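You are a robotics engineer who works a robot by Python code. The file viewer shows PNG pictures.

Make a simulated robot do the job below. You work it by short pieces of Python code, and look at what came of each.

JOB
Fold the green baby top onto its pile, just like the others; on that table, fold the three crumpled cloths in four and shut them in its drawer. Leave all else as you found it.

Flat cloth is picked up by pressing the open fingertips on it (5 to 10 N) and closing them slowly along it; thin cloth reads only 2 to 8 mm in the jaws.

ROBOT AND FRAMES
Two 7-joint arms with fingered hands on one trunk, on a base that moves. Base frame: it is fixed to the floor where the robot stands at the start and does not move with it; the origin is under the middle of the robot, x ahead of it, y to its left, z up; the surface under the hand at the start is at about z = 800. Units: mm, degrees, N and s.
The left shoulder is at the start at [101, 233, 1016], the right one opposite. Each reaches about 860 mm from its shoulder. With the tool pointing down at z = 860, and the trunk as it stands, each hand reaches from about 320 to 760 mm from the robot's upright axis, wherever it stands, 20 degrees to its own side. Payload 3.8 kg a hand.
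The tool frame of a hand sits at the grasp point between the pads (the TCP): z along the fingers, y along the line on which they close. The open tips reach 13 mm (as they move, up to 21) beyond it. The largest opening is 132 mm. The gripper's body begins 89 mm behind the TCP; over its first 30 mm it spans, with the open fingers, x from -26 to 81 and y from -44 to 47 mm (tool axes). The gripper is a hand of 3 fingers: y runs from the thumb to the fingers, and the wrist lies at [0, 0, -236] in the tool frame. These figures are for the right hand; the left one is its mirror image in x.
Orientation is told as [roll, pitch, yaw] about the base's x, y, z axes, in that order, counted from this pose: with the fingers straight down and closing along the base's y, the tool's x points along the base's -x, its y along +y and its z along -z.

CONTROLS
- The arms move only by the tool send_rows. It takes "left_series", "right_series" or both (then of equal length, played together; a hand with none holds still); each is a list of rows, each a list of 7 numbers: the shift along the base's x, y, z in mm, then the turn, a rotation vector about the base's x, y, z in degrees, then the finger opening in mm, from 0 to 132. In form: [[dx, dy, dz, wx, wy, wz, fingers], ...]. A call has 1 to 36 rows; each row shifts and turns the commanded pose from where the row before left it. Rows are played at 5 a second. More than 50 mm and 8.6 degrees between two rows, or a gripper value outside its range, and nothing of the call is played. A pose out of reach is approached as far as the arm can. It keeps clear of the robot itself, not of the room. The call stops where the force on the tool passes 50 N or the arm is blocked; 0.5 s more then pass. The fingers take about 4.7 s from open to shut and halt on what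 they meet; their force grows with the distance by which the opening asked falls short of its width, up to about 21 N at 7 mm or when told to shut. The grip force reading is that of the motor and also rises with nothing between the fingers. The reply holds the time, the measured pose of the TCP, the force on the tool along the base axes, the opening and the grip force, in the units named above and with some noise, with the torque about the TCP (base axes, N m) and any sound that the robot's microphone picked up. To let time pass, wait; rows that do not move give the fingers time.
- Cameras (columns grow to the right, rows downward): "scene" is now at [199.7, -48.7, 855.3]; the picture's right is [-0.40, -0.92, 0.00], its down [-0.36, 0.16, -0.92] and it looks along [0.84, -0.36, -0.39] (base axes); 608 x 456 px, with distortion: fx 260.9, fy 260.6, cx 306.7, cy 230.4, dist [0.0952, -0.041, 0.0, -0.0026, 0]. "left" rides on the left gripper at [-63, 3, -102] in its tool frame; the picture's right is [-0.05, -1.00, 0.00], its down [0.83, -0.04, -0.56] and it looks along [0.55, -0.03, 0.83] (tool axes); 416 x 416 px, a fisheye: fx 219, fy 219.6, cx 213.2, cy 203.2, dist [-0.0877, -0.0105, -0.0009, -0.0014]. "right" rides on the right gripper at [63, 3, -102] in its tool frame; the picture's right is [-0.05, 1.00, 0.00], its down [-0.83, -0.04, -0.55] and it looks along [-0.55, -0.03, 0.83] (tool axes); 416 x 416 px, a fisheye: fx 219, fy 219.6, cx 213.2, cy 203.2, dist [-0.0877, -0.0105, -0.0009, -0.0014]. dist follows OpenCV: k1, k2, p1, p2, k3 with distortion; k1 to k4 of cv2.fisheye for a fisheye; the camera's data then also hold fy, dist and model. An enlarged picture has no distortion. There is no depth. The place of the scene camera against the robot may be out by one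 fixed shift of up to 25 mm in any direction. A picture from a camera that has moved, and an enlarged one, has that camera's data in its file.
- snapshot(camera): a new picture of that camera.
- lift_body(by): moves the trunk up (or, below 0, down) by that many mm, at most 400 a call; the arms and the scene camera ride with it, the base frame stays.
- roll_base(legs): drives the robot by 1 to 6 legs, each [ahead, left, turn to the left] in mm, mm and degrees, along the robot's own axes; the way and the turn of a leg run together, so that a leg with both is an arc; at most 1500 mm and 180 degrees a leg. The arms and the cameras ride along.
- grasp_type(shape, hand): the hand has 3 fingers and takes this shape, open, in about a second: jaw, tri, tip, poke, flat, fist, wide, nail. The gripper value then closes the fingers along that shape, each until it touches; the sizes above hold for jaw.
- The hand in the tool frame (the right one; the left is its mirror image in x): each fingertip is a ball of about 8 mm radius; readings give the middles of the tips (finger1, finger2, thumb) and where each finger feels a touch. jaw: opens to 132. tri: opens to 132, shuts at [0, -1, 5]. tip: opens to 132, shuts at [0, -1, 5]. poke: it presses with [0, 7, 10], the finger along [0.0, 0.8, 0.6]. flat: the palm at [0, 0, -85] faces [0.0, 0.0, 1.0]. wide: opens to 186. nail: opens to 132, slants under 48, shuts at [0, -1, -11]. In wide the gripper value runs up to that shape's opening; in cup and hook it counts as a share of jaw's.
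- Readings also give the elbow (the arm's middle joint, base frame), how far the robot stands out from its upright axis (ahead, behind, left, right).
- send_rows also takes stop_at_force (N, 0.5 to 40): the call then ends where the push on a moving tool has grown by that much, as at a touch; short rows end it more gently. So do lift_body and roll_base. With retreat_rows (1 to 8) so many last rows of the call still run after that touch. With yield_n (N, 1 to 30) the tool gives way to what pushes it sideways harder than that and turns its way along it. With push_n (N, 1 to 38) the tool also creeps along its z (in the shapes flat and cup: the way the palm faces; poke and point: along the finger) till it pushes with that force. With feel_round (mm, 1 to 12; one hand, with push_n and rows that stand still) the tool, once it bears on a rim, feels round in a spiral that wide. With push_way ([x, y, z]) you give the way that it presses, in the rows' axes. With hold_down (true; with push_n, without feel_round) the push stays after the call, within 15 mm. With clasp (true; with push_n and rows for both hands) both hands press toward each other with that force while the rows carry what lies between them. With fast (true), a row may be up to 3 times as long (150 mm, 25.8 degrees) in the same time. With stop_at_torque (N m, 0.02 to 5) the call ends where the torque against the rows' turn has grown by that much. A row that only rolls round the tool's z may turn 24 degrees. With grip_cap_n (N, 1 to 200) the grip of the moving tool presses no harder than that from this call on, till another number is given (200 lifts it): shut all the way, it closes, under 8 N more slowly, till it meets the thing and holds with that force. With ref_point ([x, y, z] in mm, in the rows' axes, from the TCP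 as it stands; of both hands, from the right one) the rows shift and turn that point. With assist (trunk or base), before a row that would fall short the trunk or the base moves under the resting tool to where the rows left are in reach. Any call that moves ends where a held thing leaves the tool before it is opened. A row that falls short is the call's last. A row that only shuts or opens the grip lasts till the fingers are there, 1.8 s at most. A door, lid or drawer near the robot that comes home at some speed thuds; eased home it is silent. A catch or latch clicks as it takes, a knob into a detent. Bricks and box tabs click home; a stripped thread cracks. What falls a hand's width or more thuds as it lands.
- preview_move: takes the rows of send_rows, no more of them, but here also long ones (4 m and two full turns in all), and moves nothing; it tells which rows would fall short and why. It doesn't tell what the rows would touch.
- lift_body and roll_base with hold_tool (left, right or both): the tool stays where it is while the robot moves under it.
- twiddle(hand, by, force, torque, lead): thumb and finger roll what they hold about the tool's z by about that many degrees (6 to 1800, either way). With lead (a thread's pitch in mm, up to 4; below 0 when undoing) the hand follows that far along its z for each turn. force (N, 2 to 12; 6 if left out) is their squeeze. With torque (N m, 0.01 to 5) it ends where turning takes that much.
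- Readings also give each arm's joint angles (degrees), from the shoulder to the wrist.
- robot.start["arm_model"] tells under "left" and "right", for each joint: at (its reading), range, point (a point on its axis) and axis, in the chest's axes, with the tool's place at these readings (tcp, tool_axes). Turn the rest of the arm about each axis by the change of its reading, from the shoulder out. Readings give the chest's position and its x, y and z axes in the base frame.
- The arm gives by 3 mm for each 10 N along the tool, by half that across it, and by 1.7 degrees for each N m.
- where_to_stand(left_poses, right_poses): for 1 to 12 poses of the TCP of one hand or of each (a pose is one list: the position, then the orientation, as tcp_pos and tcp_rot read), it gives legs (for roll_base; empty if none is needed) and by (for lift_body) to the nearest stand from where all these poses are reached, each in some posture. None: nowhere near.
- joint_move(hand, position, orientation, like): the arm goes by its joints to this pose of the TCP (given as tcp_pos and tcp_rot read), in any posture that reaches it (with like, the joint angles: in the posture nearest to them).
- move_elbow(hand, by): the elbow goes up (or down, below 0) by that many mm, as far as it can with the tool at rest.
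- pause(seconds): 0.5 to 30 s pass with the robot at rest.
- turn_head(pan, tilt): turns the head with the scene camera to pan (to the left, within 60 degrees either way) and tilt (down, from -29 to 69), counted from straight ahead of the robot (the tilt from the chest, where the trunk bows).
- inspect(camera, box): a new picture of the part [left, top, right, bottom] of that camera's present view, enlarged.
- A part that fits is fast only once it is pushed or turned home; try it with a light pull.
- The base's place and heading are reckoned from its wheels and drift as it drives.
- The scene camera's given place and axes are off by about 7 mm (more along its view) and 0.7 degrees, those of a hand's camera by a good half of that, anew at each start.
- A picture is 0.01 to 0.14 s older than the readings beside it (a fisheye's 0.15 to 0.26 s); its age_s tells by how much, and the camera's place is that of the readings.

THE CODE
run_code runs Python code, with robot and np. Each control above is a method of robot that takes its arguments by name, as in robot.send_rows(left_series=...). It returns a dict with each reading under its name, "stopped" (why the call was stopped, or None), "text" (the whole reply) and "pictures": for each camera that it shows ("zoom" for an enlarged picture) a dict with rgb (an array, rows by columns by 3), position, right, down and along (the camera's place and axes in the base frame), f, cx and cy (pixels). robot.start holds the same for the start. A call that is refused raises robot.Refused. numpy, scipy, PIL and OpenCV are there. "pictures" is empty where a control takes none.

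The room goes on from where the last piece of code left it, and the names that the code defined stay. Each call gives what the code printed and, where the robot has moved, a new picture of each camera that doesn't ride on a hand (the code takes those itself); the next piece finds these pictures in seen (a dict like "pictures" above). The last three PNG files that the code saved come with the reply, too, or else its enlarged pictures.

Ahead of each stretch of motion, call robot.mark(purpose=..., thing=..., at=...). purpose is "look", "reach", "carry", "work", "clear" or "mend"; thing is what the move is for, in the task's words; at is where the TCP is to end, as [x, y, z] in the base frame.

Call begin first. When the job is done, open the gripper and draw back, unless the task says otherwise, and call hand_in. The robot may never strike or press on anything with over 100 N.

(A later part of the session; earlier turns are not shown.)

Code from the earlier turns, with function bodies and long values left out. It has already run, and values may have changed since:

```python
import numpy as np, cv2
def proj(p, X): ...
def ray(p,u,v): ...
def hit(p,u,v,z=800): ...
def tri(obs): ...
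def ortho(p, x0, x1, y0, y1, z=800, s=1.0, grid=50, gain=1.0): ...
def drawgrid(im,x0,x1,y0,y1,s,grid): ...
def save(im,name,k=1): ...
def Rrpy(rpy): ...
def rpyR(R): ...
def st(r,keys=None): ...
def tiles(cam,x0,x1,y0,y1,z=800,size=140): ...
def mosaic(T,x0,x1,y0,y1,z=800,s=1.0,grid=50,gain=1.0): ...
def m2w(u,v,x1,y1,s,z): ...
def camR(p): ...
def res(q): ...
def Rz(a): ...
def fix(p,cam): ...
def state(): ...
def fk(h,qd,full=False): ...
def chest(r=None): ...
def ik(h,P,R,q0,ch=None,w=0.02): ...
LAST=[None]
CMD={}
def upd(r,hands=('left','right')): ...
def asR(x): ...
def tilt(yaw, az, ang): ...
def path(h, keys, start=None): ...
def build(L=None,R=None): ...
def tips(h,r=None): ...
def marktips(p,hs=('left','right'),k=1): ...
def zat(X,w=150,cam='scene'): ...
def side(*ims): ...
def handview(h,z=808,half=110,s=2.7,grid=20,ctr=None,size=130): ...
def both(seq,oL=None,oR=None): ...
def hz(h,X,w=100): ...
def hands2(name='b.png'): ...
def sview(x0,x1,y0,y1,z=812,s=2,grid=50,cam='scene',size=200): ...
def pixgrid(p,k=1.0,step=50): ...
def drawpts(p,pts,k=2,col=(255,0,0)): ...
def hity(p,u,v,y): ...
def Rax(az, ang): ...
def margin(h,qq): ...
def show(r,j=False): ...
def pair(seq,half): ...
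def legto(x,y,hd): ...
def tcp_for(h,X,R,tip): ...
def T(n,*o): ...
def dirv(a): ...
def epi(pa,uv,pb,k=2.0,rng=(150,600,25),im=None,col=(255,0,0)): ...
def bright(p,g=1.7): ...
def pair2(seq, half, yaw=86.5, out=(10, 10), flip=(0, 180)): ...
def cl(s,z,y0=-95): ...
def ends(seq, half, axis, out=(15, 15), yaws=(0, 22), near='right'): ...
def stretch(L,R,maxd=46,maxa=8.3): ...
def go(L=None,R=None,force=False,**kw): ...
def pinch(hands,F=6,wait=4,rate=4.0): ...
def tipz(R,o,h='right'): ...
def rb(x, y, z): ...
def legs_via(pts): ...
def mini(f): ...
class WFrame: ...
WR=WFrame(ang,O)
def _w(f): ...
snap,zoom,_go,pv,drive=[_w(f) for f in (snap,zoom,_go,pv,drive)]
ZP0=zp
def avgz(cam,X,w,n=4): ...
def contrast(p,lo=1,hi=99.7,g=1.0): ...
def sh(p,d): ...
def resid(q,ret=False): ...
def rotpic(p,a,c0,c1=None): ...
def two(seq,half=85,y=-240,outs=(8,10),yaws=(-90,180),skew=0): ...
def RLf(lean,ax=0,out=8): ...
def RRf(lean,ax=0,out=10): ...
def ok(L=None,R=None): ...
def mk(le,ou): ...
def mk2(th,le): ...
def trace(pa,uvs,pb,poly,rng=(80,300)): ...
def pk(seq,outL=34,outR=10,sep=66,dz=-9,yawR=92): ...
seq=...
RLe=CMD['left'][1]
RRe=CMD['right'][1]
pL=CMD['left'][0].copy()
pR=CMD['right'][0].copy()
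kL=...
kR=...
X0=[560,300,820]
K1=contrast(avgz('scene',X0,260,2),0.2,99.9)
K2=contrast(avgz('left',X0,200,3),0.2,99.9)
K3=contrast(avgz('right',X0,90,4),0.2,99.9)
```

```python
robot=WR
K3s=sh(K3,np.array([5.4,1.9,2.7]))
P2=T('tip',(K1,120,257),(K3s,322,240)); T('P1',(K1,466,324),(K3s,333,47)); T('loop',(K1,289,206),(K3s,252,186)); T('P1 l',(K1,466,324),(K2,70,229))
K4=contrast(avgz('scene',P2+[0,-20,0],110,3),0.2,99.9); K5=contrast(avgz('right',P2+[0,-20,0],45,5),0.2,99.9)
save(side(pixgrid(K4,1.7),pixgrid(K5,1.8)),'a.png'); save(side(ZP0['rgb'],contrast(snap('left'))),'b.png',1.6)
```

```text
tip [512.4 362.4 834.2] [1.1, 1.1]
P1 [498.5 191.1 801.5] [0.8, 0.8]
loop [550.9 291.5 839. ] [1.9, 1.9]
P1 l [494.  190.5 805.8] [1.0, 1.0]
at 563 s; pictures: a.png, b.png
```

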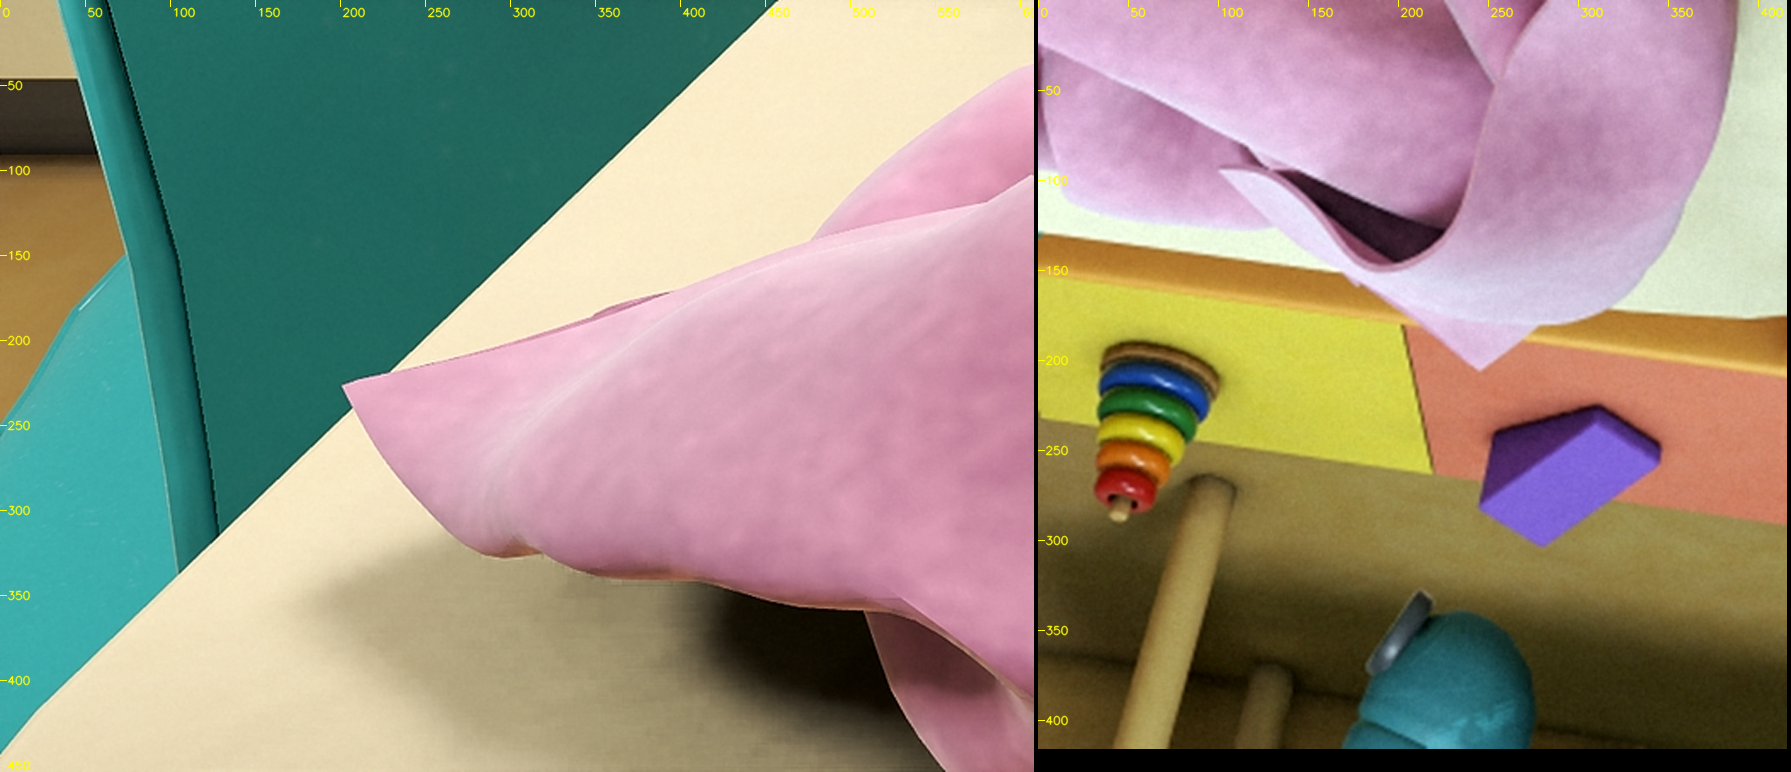

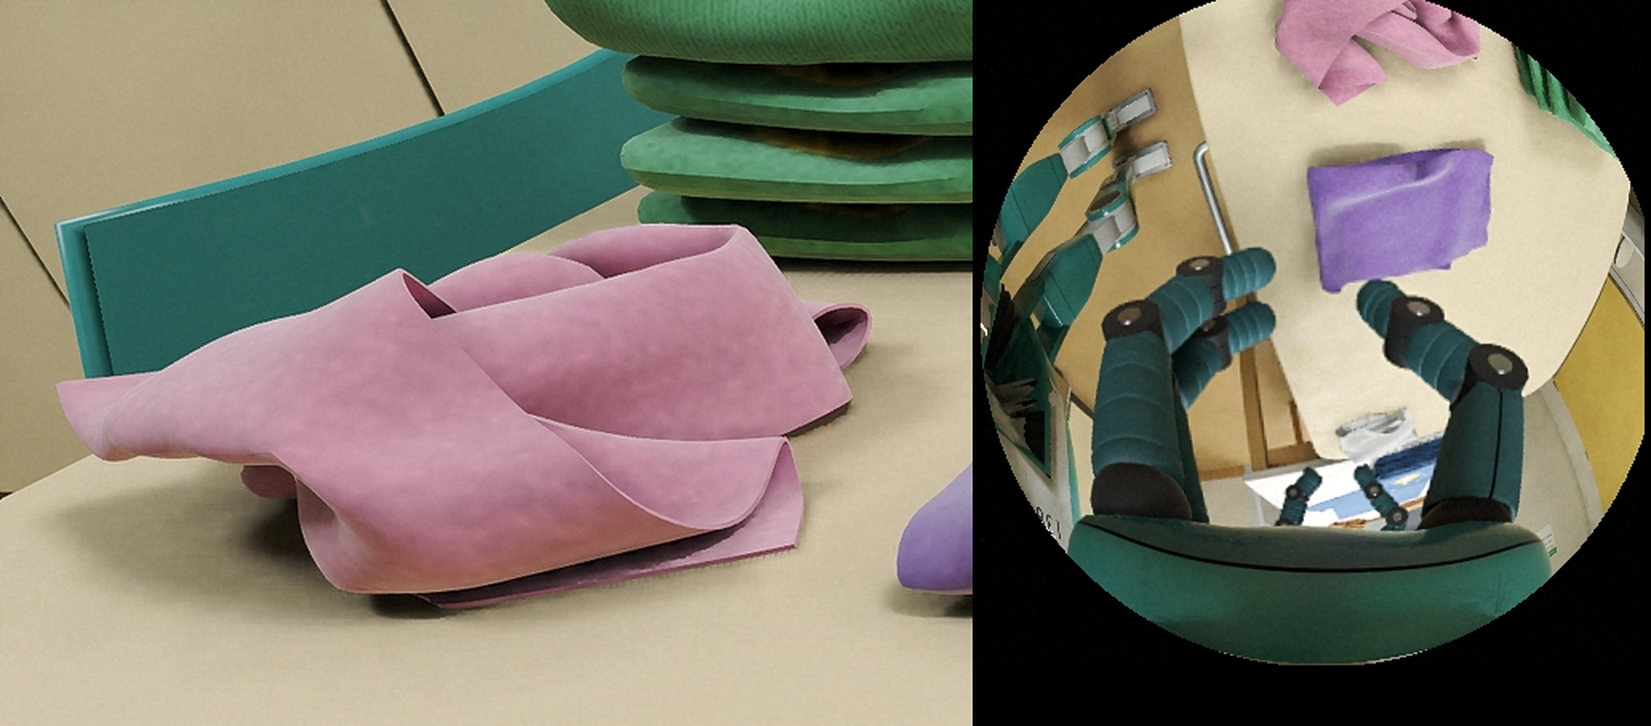

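```python
robot=WR
RLp=Rax(-90,42)@asR(0); Gp=np.array([510,331,833.])
print(tipz(RLp,32,'left')+Gp, ik('left',Gp,RLp,LAST[0]['left_joint angles']))
WR.mark('reach','pink cloth corner',Gp)
r=go([(6,[480,310,930],Rax(-85,25)@asR(40),32),(5,[508,392,875],RLp,32),(3,Gp+[0,48,6],RLp,32),(1,None,None,None)],None,j=True)
L8=contrast(avgz('left',Gp+[0,25,0],150,3),0.5,99.9); S8=contrast(avgz('scene',Gp+[0,25,0],170,2),0.2,99.9)
tp=tips('left')+(Gp-np.array(LAST[0]['left_tcp_pos']))
save(side(drawpts(S8,tp,1.6),drawpts(L8,list(tp)+[P2],1.75)),'a.png')
```

```text
[[522.  345.5 813.2]
 [498.  345.5 813.2]
 [510.  309.7 846.8]] (array([ 58.17327747,  66.62212256, -70.76018756,  83.99388451,
       -51.9831747 ,  53.41484655, -83.14016831]), 0.04252051892241683, array([ 259.13980565,  602.78996859, 1125.21245429]))
L pos [510.6, 379.5, 841.6] rot [-42.0, -0.0, 0.0] F [-0.7, 0.1, -0.6] open 31.7 grip 0.1 q [67, 71, -86, 80, -37, 53, -96]
R pos [429.8, -71.7, 959.4] rot [-8.0, -5.0, 93.0] F [0.4, 0.0, 0.2] open 28.9 grip 0.0 q [66, 66, -53, 126, -99, 89, 70]
   ['stops so far: 1']
at 567 s; pictures: scene, a.png
```

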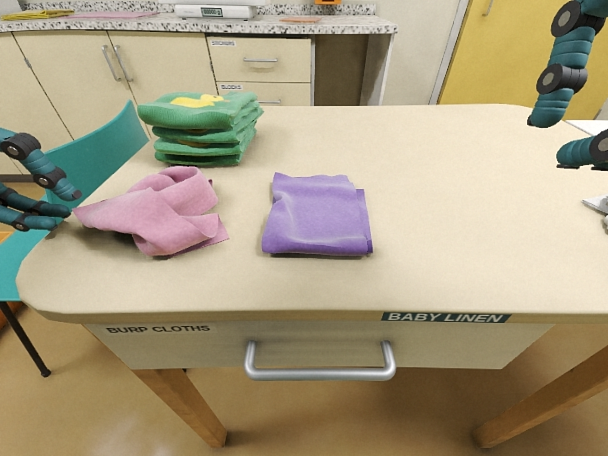

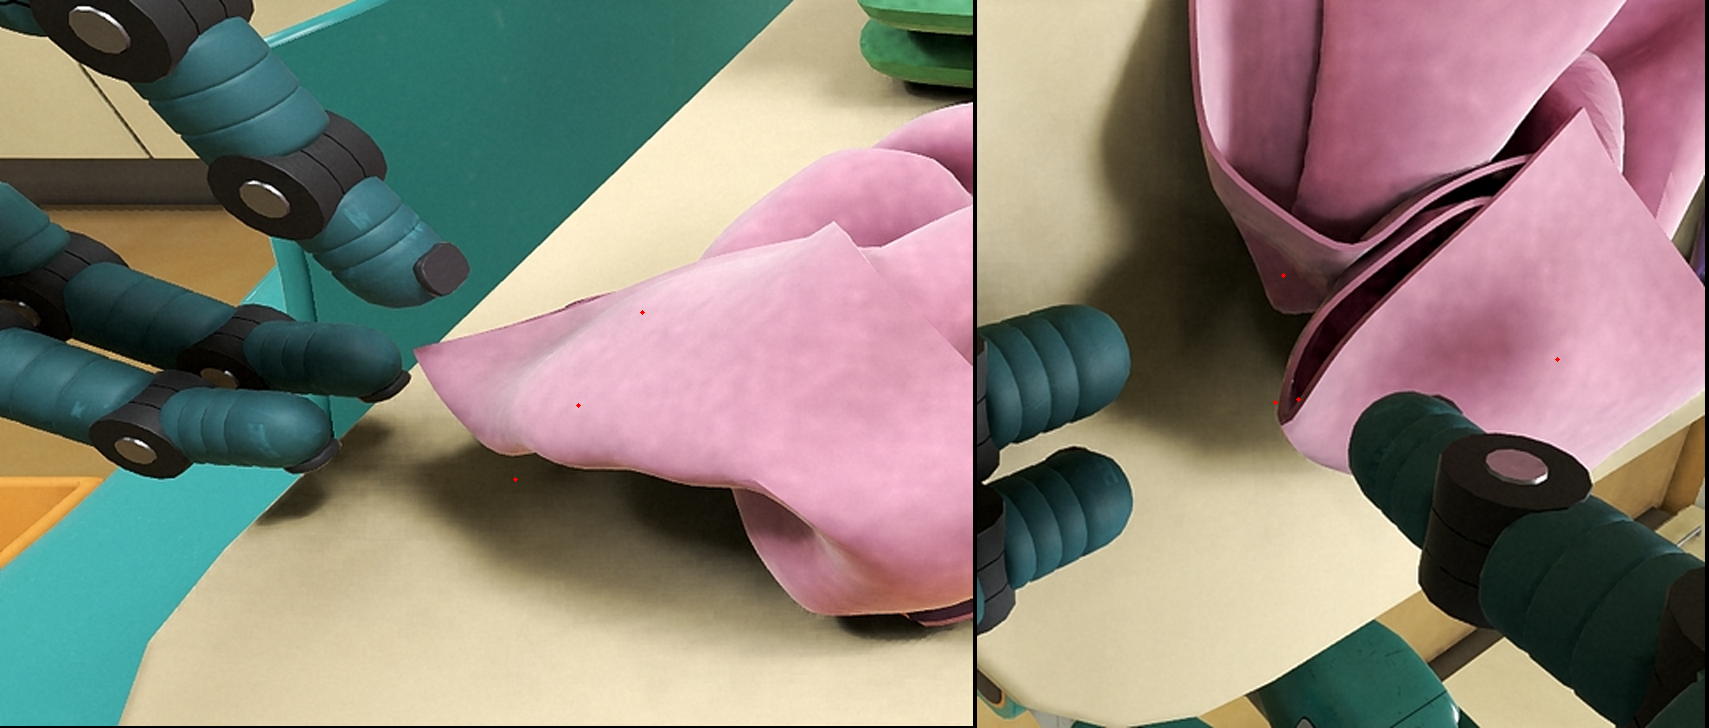

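```python
robot=WR
P3=T('P3',(S8,521,139),(L8,347,62))
K5s=sh(K5,np.array([5.4,1.9,2.7])); T('P3',(L8,347,62),(K5s,100,93)); T('P3',(S8,521,139),(K5s,100,93))
La=contrast(avgz('left',P3+[-10,0,0],110,4),0.5,99.9); Sa=contrast(avgz('scene',P3+[-15,-15,0],110,3),0.2,99.9); Ra=contrast(avgz('right',P3+[-15,-15,0],45,5),0.2,99.9)
save(pixgrid(Sa,1.8),'a.png'); save(side(pixgrid(La,2),pixgrid(Ra,2)),'b.png')
```

```text
P3 [551.3 295.8 836.7] [4.3, 4.3]
P3 [550.5 296.7 834.2] [2.3, 2.3]
P3 [551.9 292.1 838.6] [2.0, 2.0]
at 567 s; pictures: a.png, b.png
```

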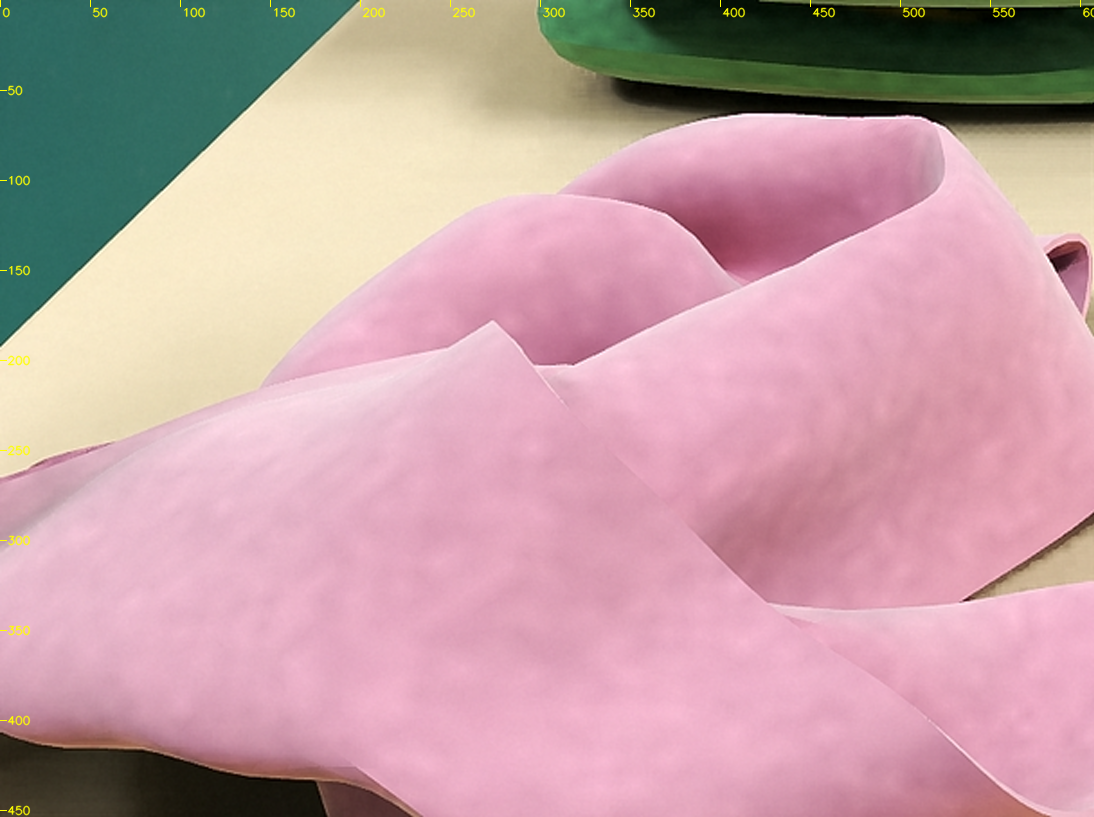

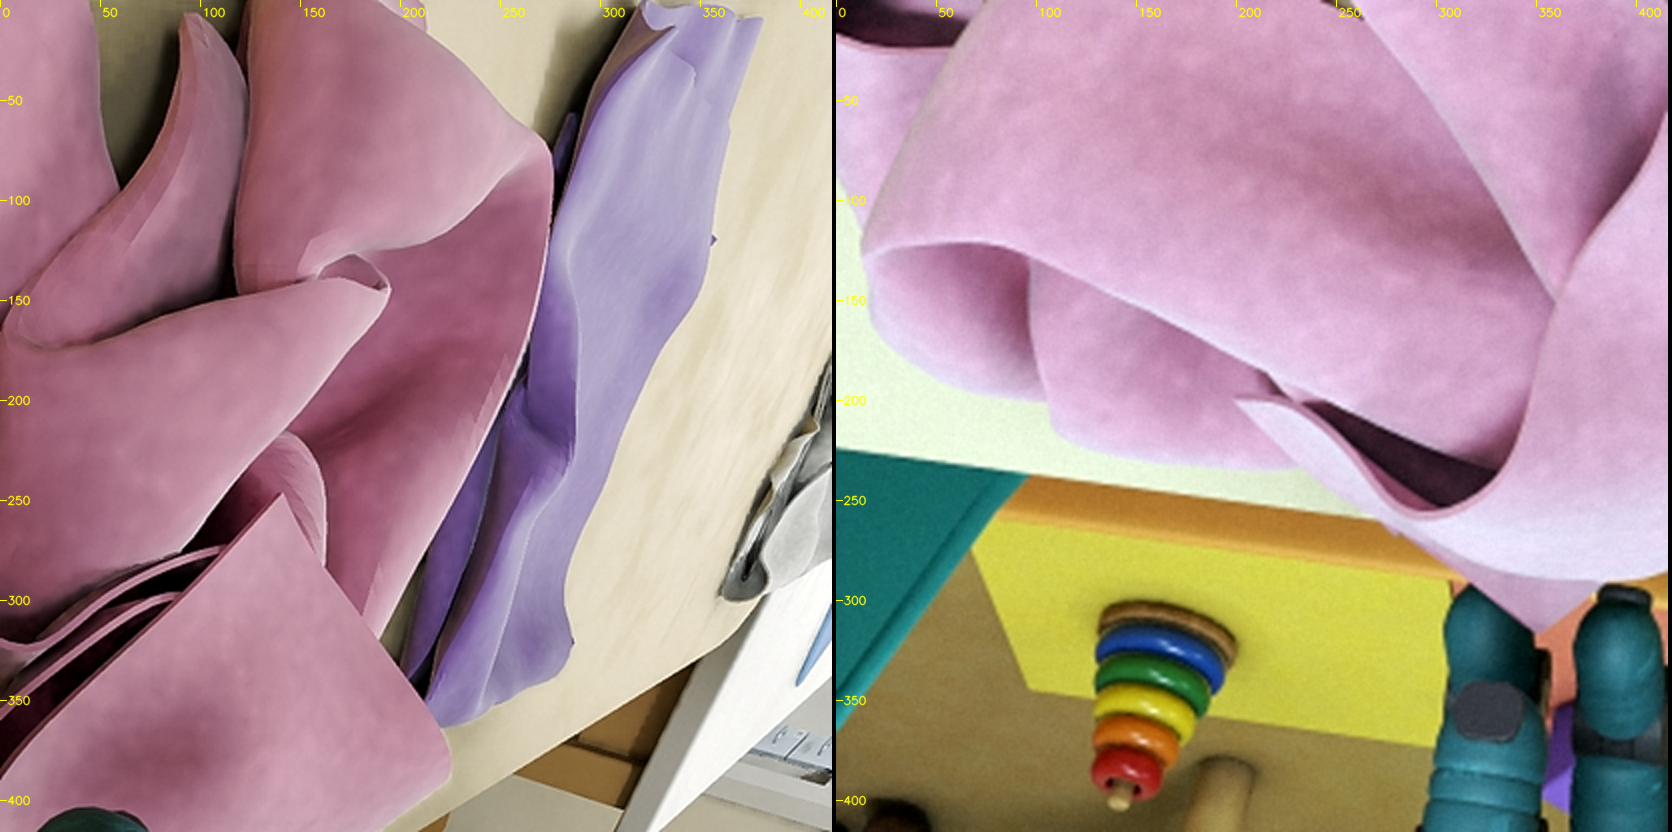

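```python
robot=WR
Gp=np.array([508,336,834.])
WR.mark('reach','hem of the pink cloth',Gp)
r=go([(4,Gp,RLp,32),(1,None,None,None),(7,Gp+[0,-1,0],RLp,0),(2,None,None,0)],None,j=True)
L8=contrast(avgz('left',Gp,150,3),0.5,99.9); S8=contrast(avgz('scene',Gp,170,2),0.2,99.9)
save(side(S8,L8),'a.png',1.5)
```

```text
L pos [507.4, 335.2, 833.4] rot [-42.0, -0.0, 0.0] F [-0.9, 0.6, -0.6] open 8.2 grip 21.7 q [68, 69, -88, 85, -40, 47, -91]
R pos [429.8, -71.7, 959.5] rot [-8.0, -5.0, 93.0] F [0.4, 0.0, 0.2] open 28.9 grip 0.1 q [66, 66, -53, 126, -99, 89, 70]
   ['stops so far: 1']
at 570 s; pictures: scene, a.png
```

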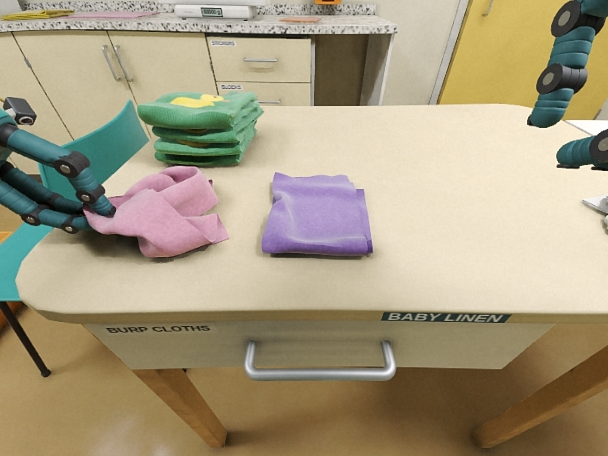

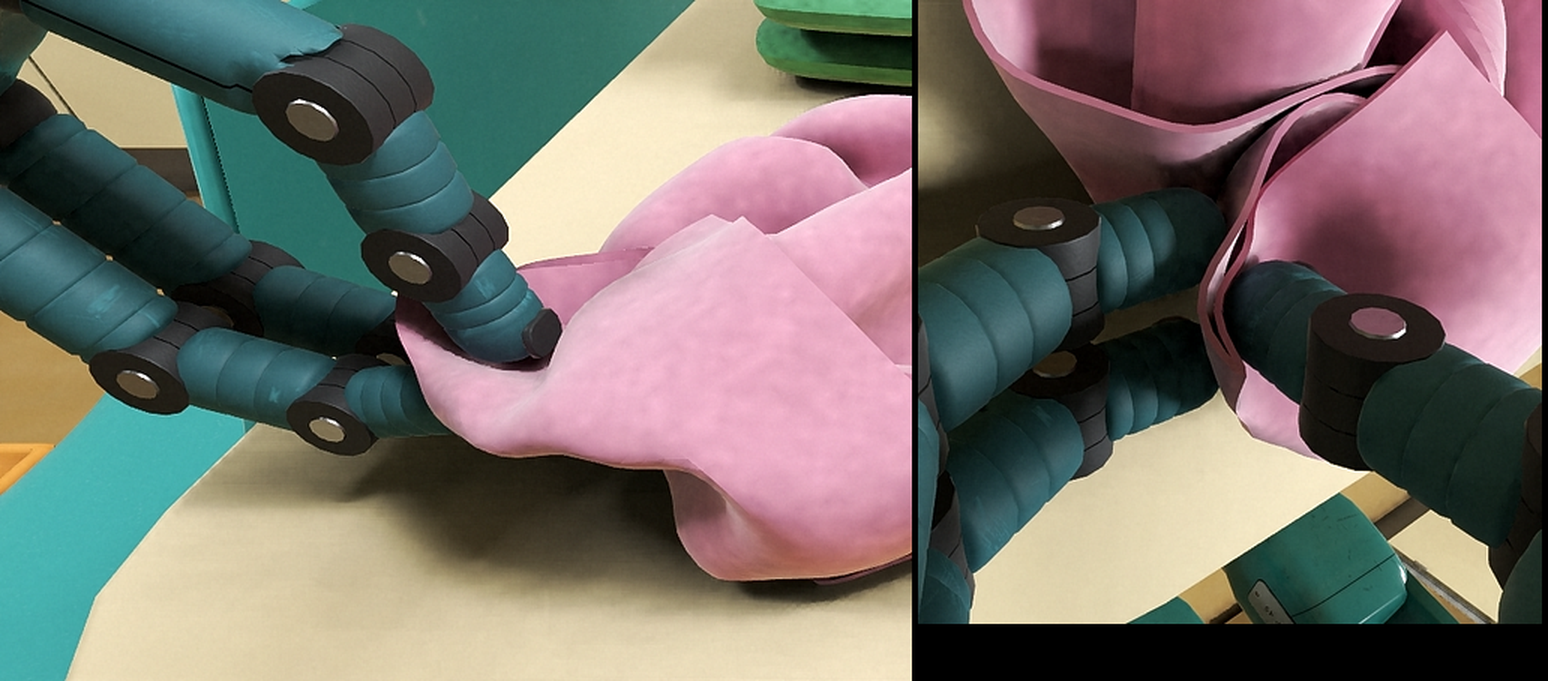

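```python
robot=WR
c4=np.array([520,215,1130.])
kL=[(3,[510,325,880],Rax(-90,36)@asR(0),0),(4,[515,290,1000],Rax(-90,25)@asR(-20),0),(6,c4,Rax(-90,15)@asR(-60),0),(3,None,None,None)]
RRw=Rax(55,55)@asR(235)
kR=[(13,[440,10,1040],Rax(55,45)@asR(190),36),(3,None,None,None)]
print(ok(kL,kR))
WR.mark('work','lift the pink cloth to let it hang',c4)
r=go(kL,kR,j=True)
r=WR.turn_head(pan=10,tilt=15); upd(r)
S1=contrast(avgz('scene',c4-[0,0,130],520,2),0.2,99.9); L1=contrast(avgz('left',c4-[0,0,50],220,3),0.5,99.9); R1=contrast(avgz('right',c4-[0,0,120],200,3),0.5,99.9)
save(pixgrid(S1,1.9),'a.png'); save(side(pixgrid(L1,2),pixgrid(R1,2)),'b.png')
```

```text
(True, 'every row is in reach')
L pos [520.5, 214.2, 1129.4] rot [-8.0, -12.0, -59.0] F [-0.6, 0.3, -0.9] open 4.6 grip 21.6 q [113, 58, -85, 89, -58, 81, -96]
R pos [439.5, 10.3, 1042.5] rot [-35.0, 30.0, -180.0] F [0.2, -0.1, 0.0] open 33.6 grip 0.0 q [62, 78, -47, 138, -104, 51, -21]
   ['stops so far: 1']
at 578 s; pictures: scene, a.png, b.png
```

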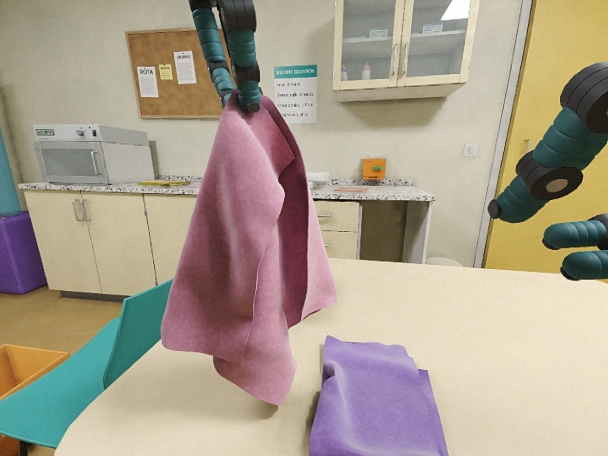

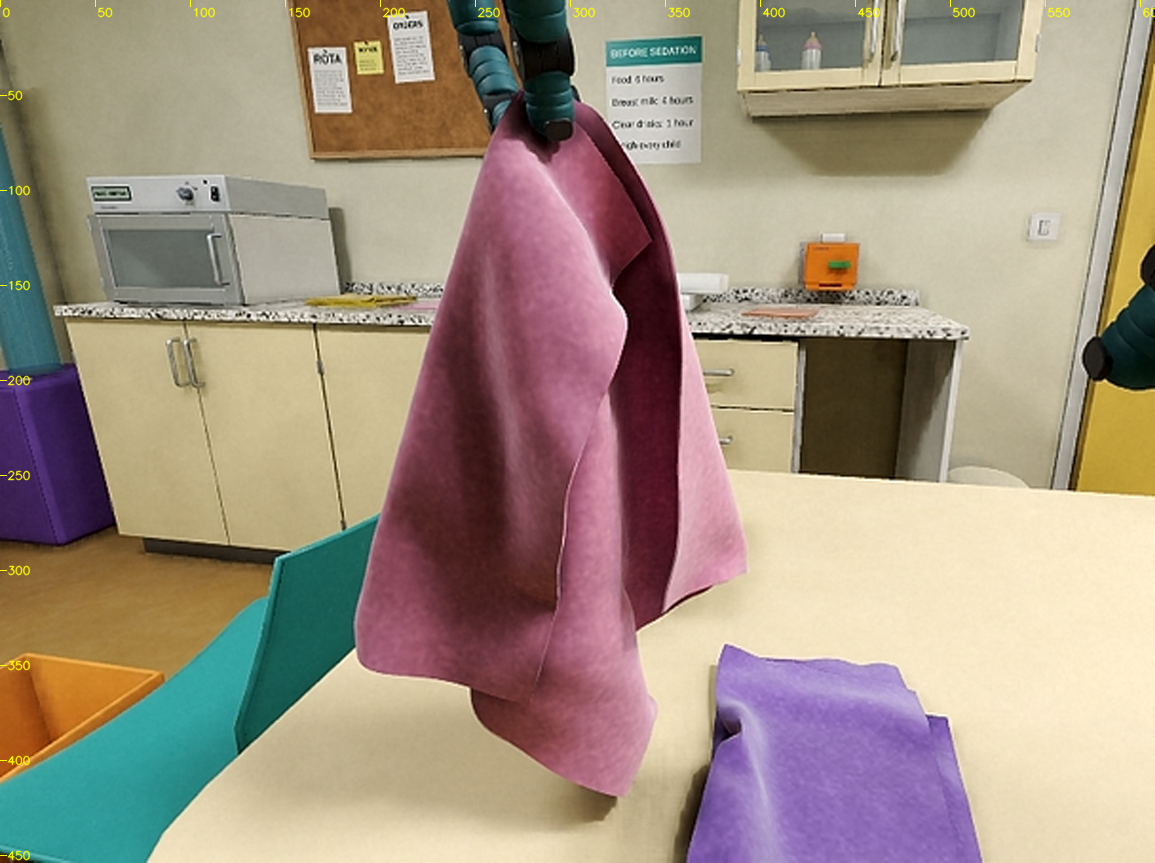

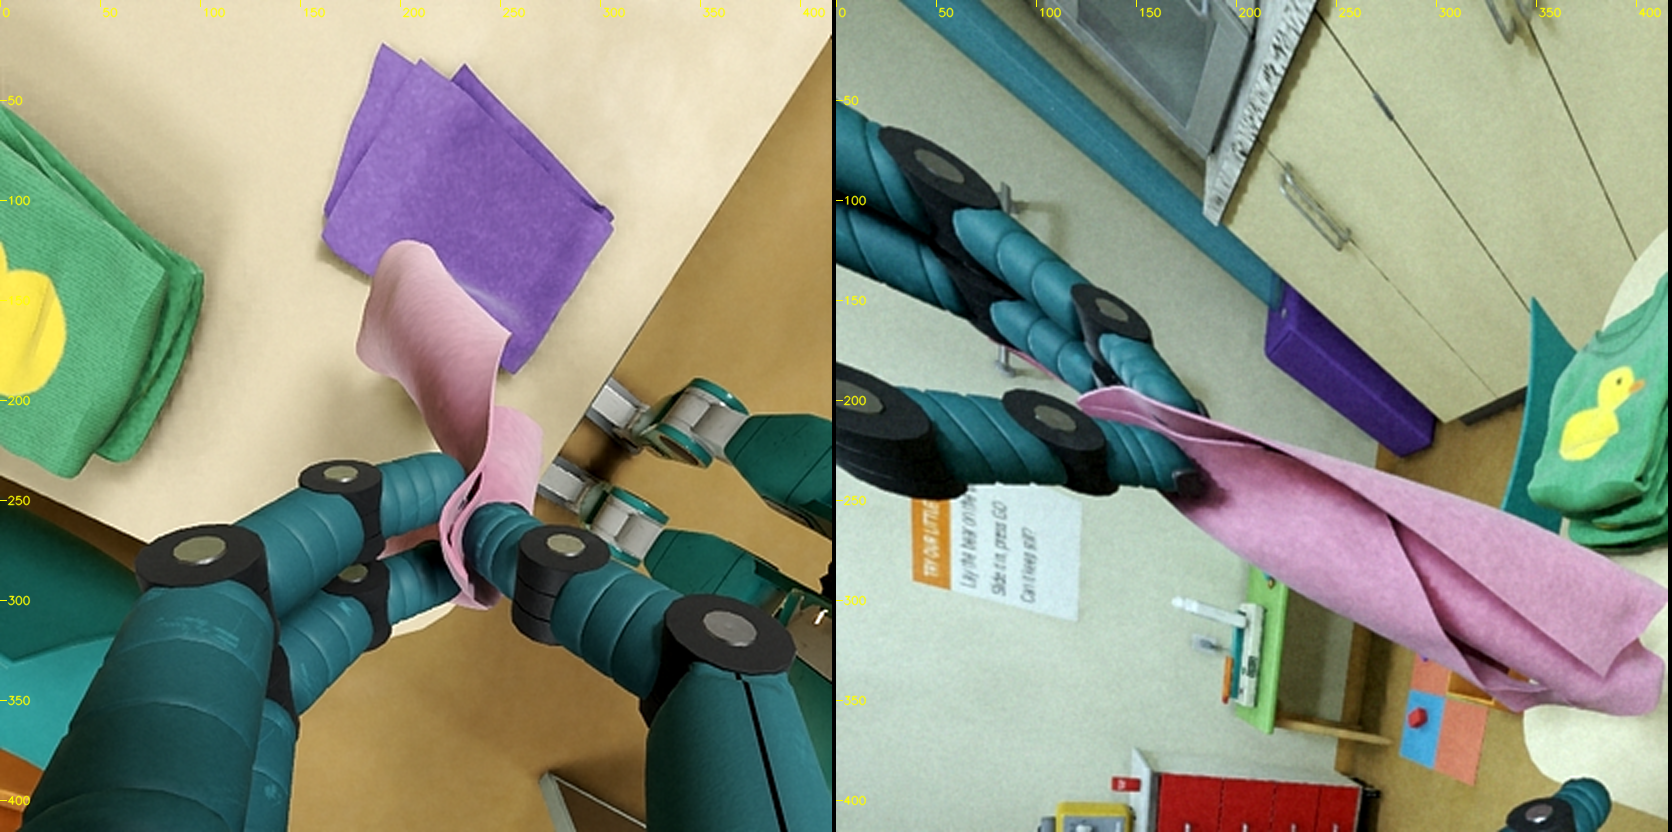

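```python
robot=WR
R1s=sh(R1,np.array([5.4,1.9,2.7]))
Q=T('Q',(S1,350,323),(R1s,385,338)); T('Q',(S1,350,323),(L1,255,167)); T('Q',(L1,255,167),(R1s,385,338))
T('P3',(S1,343,127),(R1s,277,257)); T('F',(S1,392,300),(R1s,416,296)); T('F',(S1,392,300),(L1,203,121))
Sq=contrast(avgz('scene',Q+[0,0,30],150,3),0.2,99.9); Rq=contrast(avgz('right',Q+[0,0,30],90,4),0.2,99.9); Lq=contrast(avgz('left',Q+[20,0,0],90,3),0.2,99.9)
save(pixgrid(Sq,1.6),'a.png'); save(side(pixgrid(Lq,2),pixgrid(Rq,2)),'b.png')
```

```text
Q [511.7 163.1 919.7] [1.5, 1.5]
Q [502.8 154.  929.4] [8.2, 8.2]
Q [506.5 146.7 935.7] [0.8, 0.8]
P3 [ 531.2  169.6 1075. ] [8.5, 8.5]
F [577.6 131.9 908.4] [0.6, 0.6]
F [573.6 134.5 910.5] [2.5, 2.5]
at 578 s; pictures: a.png, b.png
```

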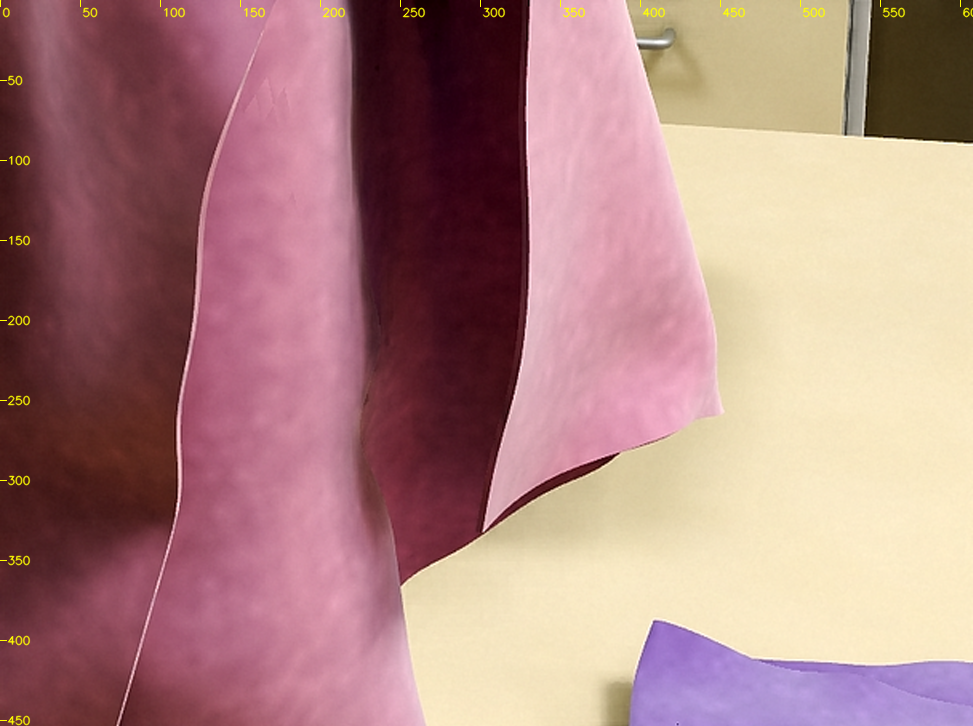

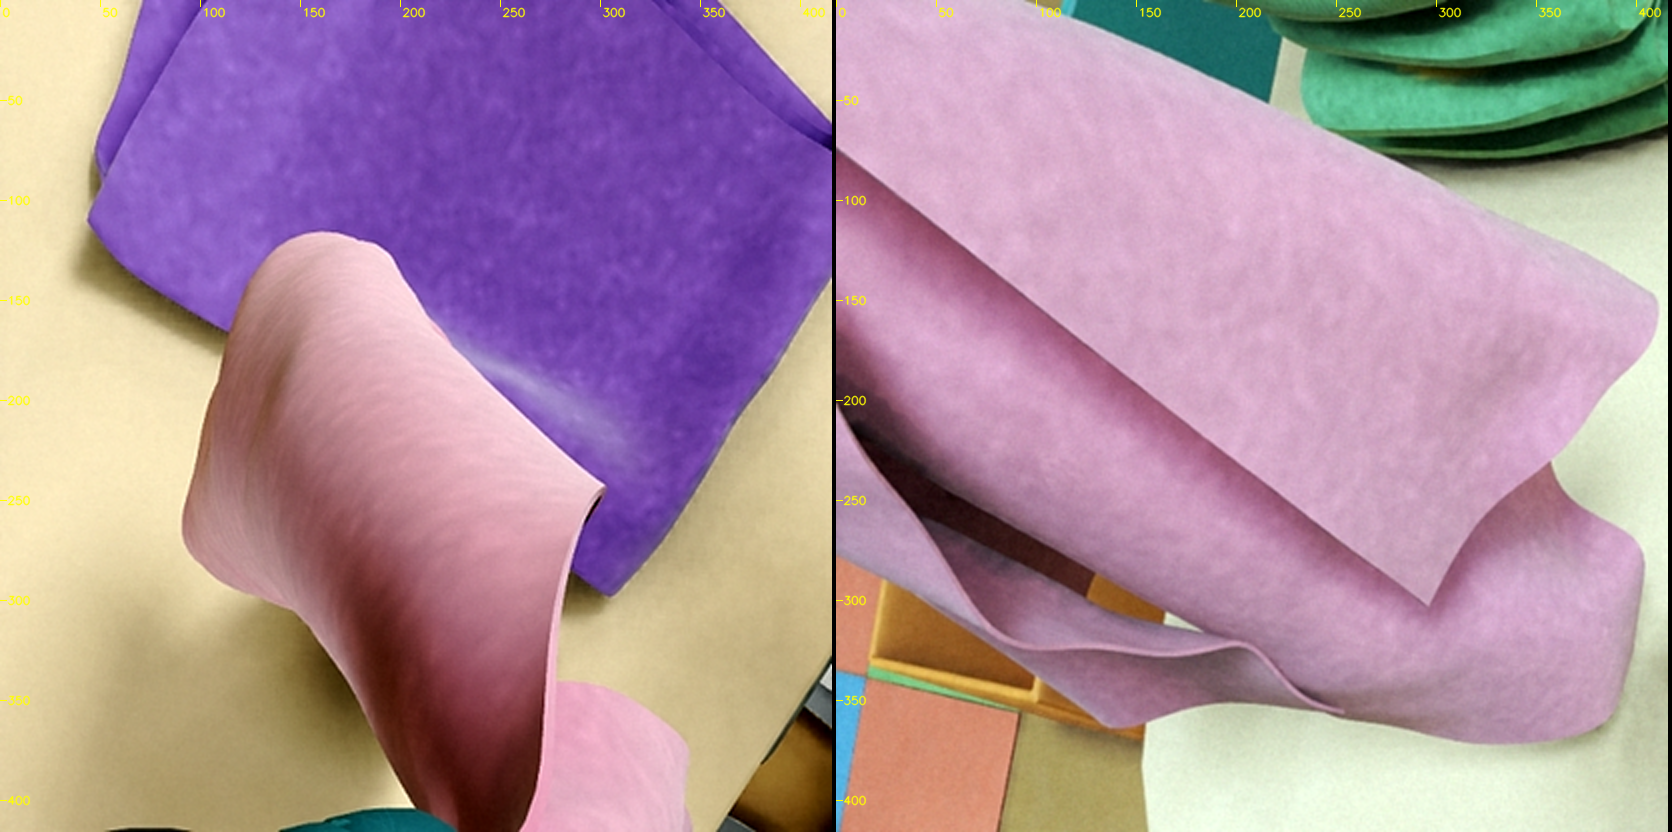

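```python
robot=WR
c4m=np.array(LAST[0]['left_tcp_pos']); c5=np.array([495,180,1150.]); RL5=Rz(80)@CMD['left'][1]
Qn=c5+Rz(80)@(np.array([511,163,920.])-c4m); print(Qn)
RRq=Rax(55,78)@asR(235); zt=RRq[:,2]; Gq=Qn+20*np.array([*dirv(55),0])+[0,0,20]-[5,2,2]
kL=[(12,c5,RL5,0),(3,None,None,None)]; kR=[(12,Gq-70*zt,RRq,34),(3,None,None,None)]
print(ok(kL,kR))
WR.mark('reach','first corner of the pink cloth',Gq)
r=go(kL,kR,j=True)
S2=contrast(avgz('scene',Qn+[0,-10,30],260,2),0.2,99.9); R2=contrast(avgz('right',Qn+[0,0,20],150,4),0.5,99.9)
save(side(pixgrid(S2,1.6),pixgrid(R2,1.75)),'a.png')
```

```text
[543.8072289 161.9505012 940.4      ]
(True, 'every row is in reach')
L pos [494.7, 180.6, 1150.1] rot [-8.0, -13.0, 21.0] F [-0.3, 0.5, -0.9] open 2.5 grip 21.5 q [133, 54, -100, 102, -66, 72, 0]
R pos [512.3, 120.1, 974.0] rot [2.0, 78.0, -123.0] F [0.3, 0.1, 0.0] open 33.2 grip 0.0 q [39, 48, -48, 119, -153, 22, -62]
   ['stops so far: 1']
at 582 s; pictures: scene, a.png
```

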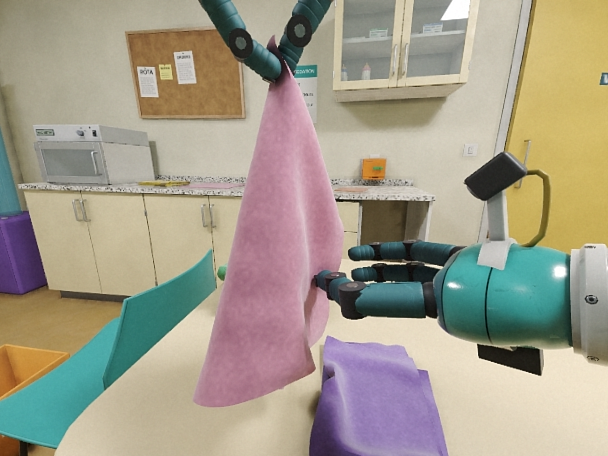

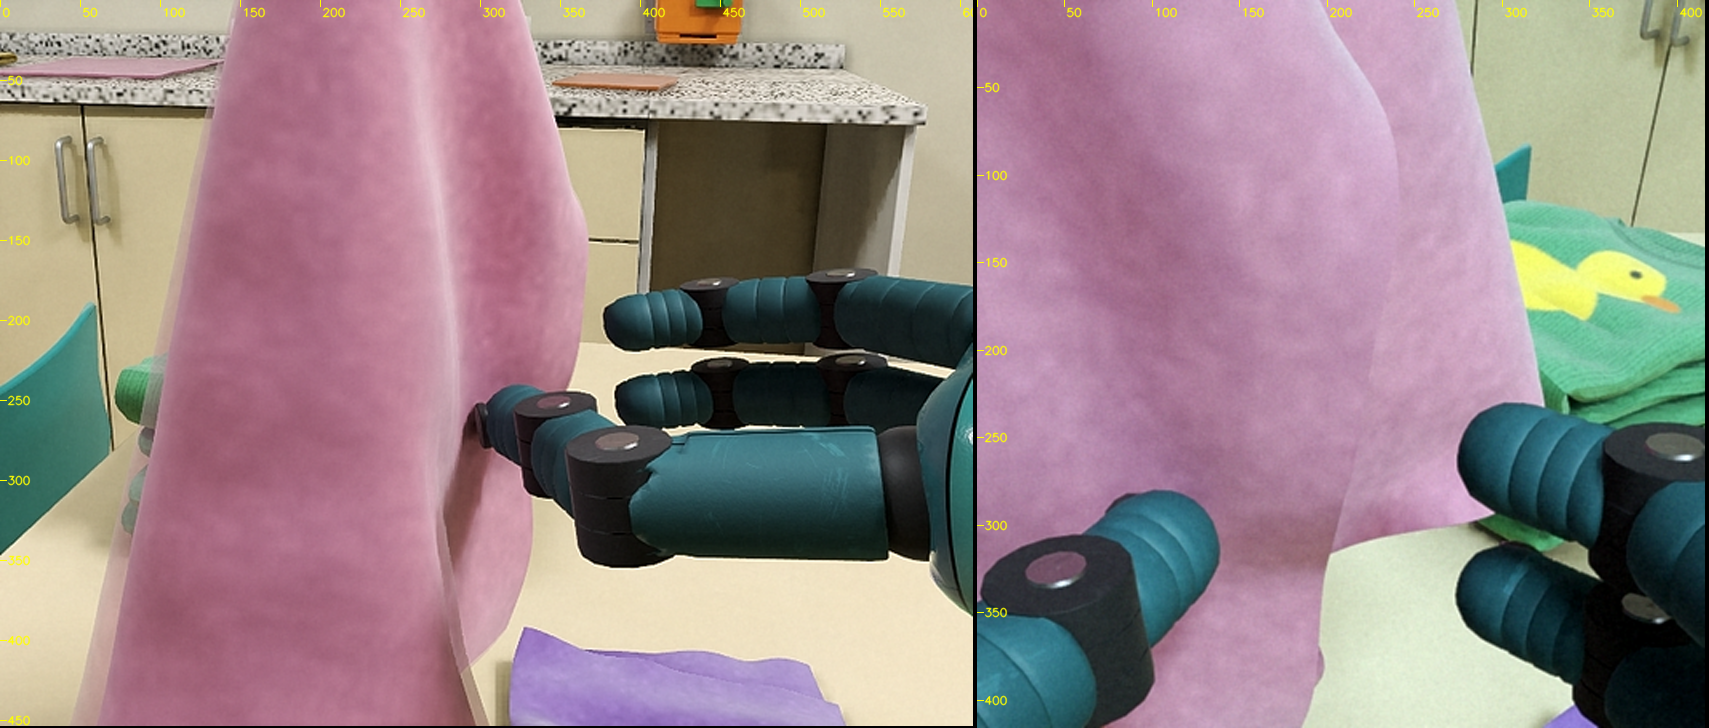

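```python
robot=WR
L2=contrast(avgz('left',[530,160,1000],170,3),0.2,99.9); S3=contrast(avgz('scene',[500,170,1020],480,1),0.2,99.9); R3=contrast(avgz('right',[520,160,1000],260,2),0.2,99.9)
save(side(drawpts(L2,[Qn],1.6),drawpts(S3,[Qn],1.45),drawpts(R3,[Qn],1.2)),'a.png')
```

```text
at 582 s; pictures: none, as the robot has not moved
```

```python
robot=WR
save(side(drawpts(L2,[Qn],1.8),drawpts(S3,[Qn],1.6)),'a.png'); save(drawpts(R3,[Qn],1.8),'b.png')
```

```text
at 582 s; pictures: a.png, b.png
```

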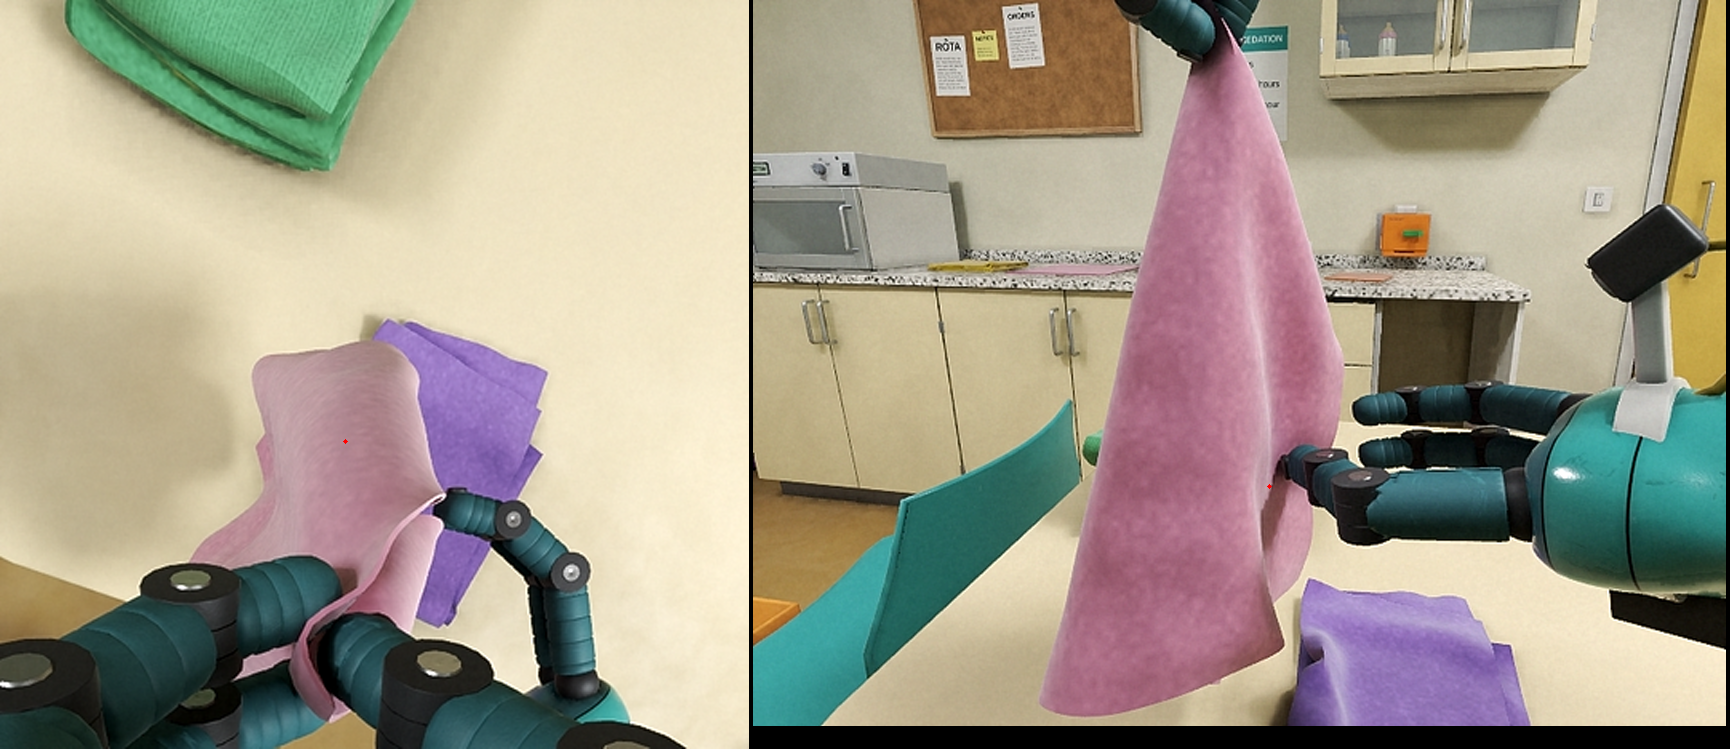

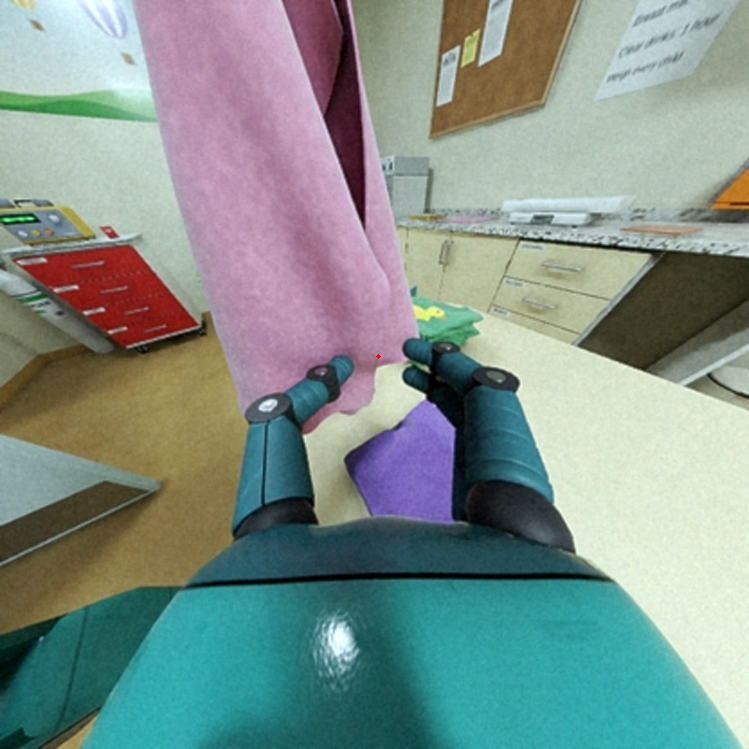

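```python
robot=WR
RL6=Rz(-15)@RL5
Qn=c5+Rz(65)@(np.array([511,163,920.])-c4m); print(Qn)
RRq=Rax(72,72)@asR(252); zt=RRq[:,2]; Gq=Qn+20*np.array([*dirv(55),0])+[0,0,20]-[5,2,2]
kL=[(6,c5,RL6,0),(4,None,None,None)]; kR=[(6,Gq-80*zt,RRq,34),(4,None,None,None)]
print(ok(kL,kR))
r=go(kL,kR,j=True)
S2=contrast(avgz('scene',Qn+[0,-10,30],300,2),0.2,99.9); R2=contrast(avgz('right',Qn+[0,0,20],150,4),0.5,99.9)
save(side(drawpts(S2,[Qn],1.6),drawpts(R2,[Qn-[5,2,2]],1.75)),'a.png')
```

```text
[537.47260886 149.93328258 940.4       ]
(True, 'every row is in reach')
L pos [495.4, 179.3, 1149.9] rot [-8.0, -12.0, 6.0] F [-0.8, 0.5, -0.8] open 2.5 grip 21.2 q [130, 56, -98, 102, -64, 71, -17]
R pos [519.8, 91.8, 983.4] rot [-1.0, 72.0, -109.0] F [-0.0, 0.2, 0.2] open 33.2 grip 0.1 q [87, 64, -103, 109, -126, -15, -62]
   ['stops so far: 1']
at 585 s; pictures: scene, a.png
```

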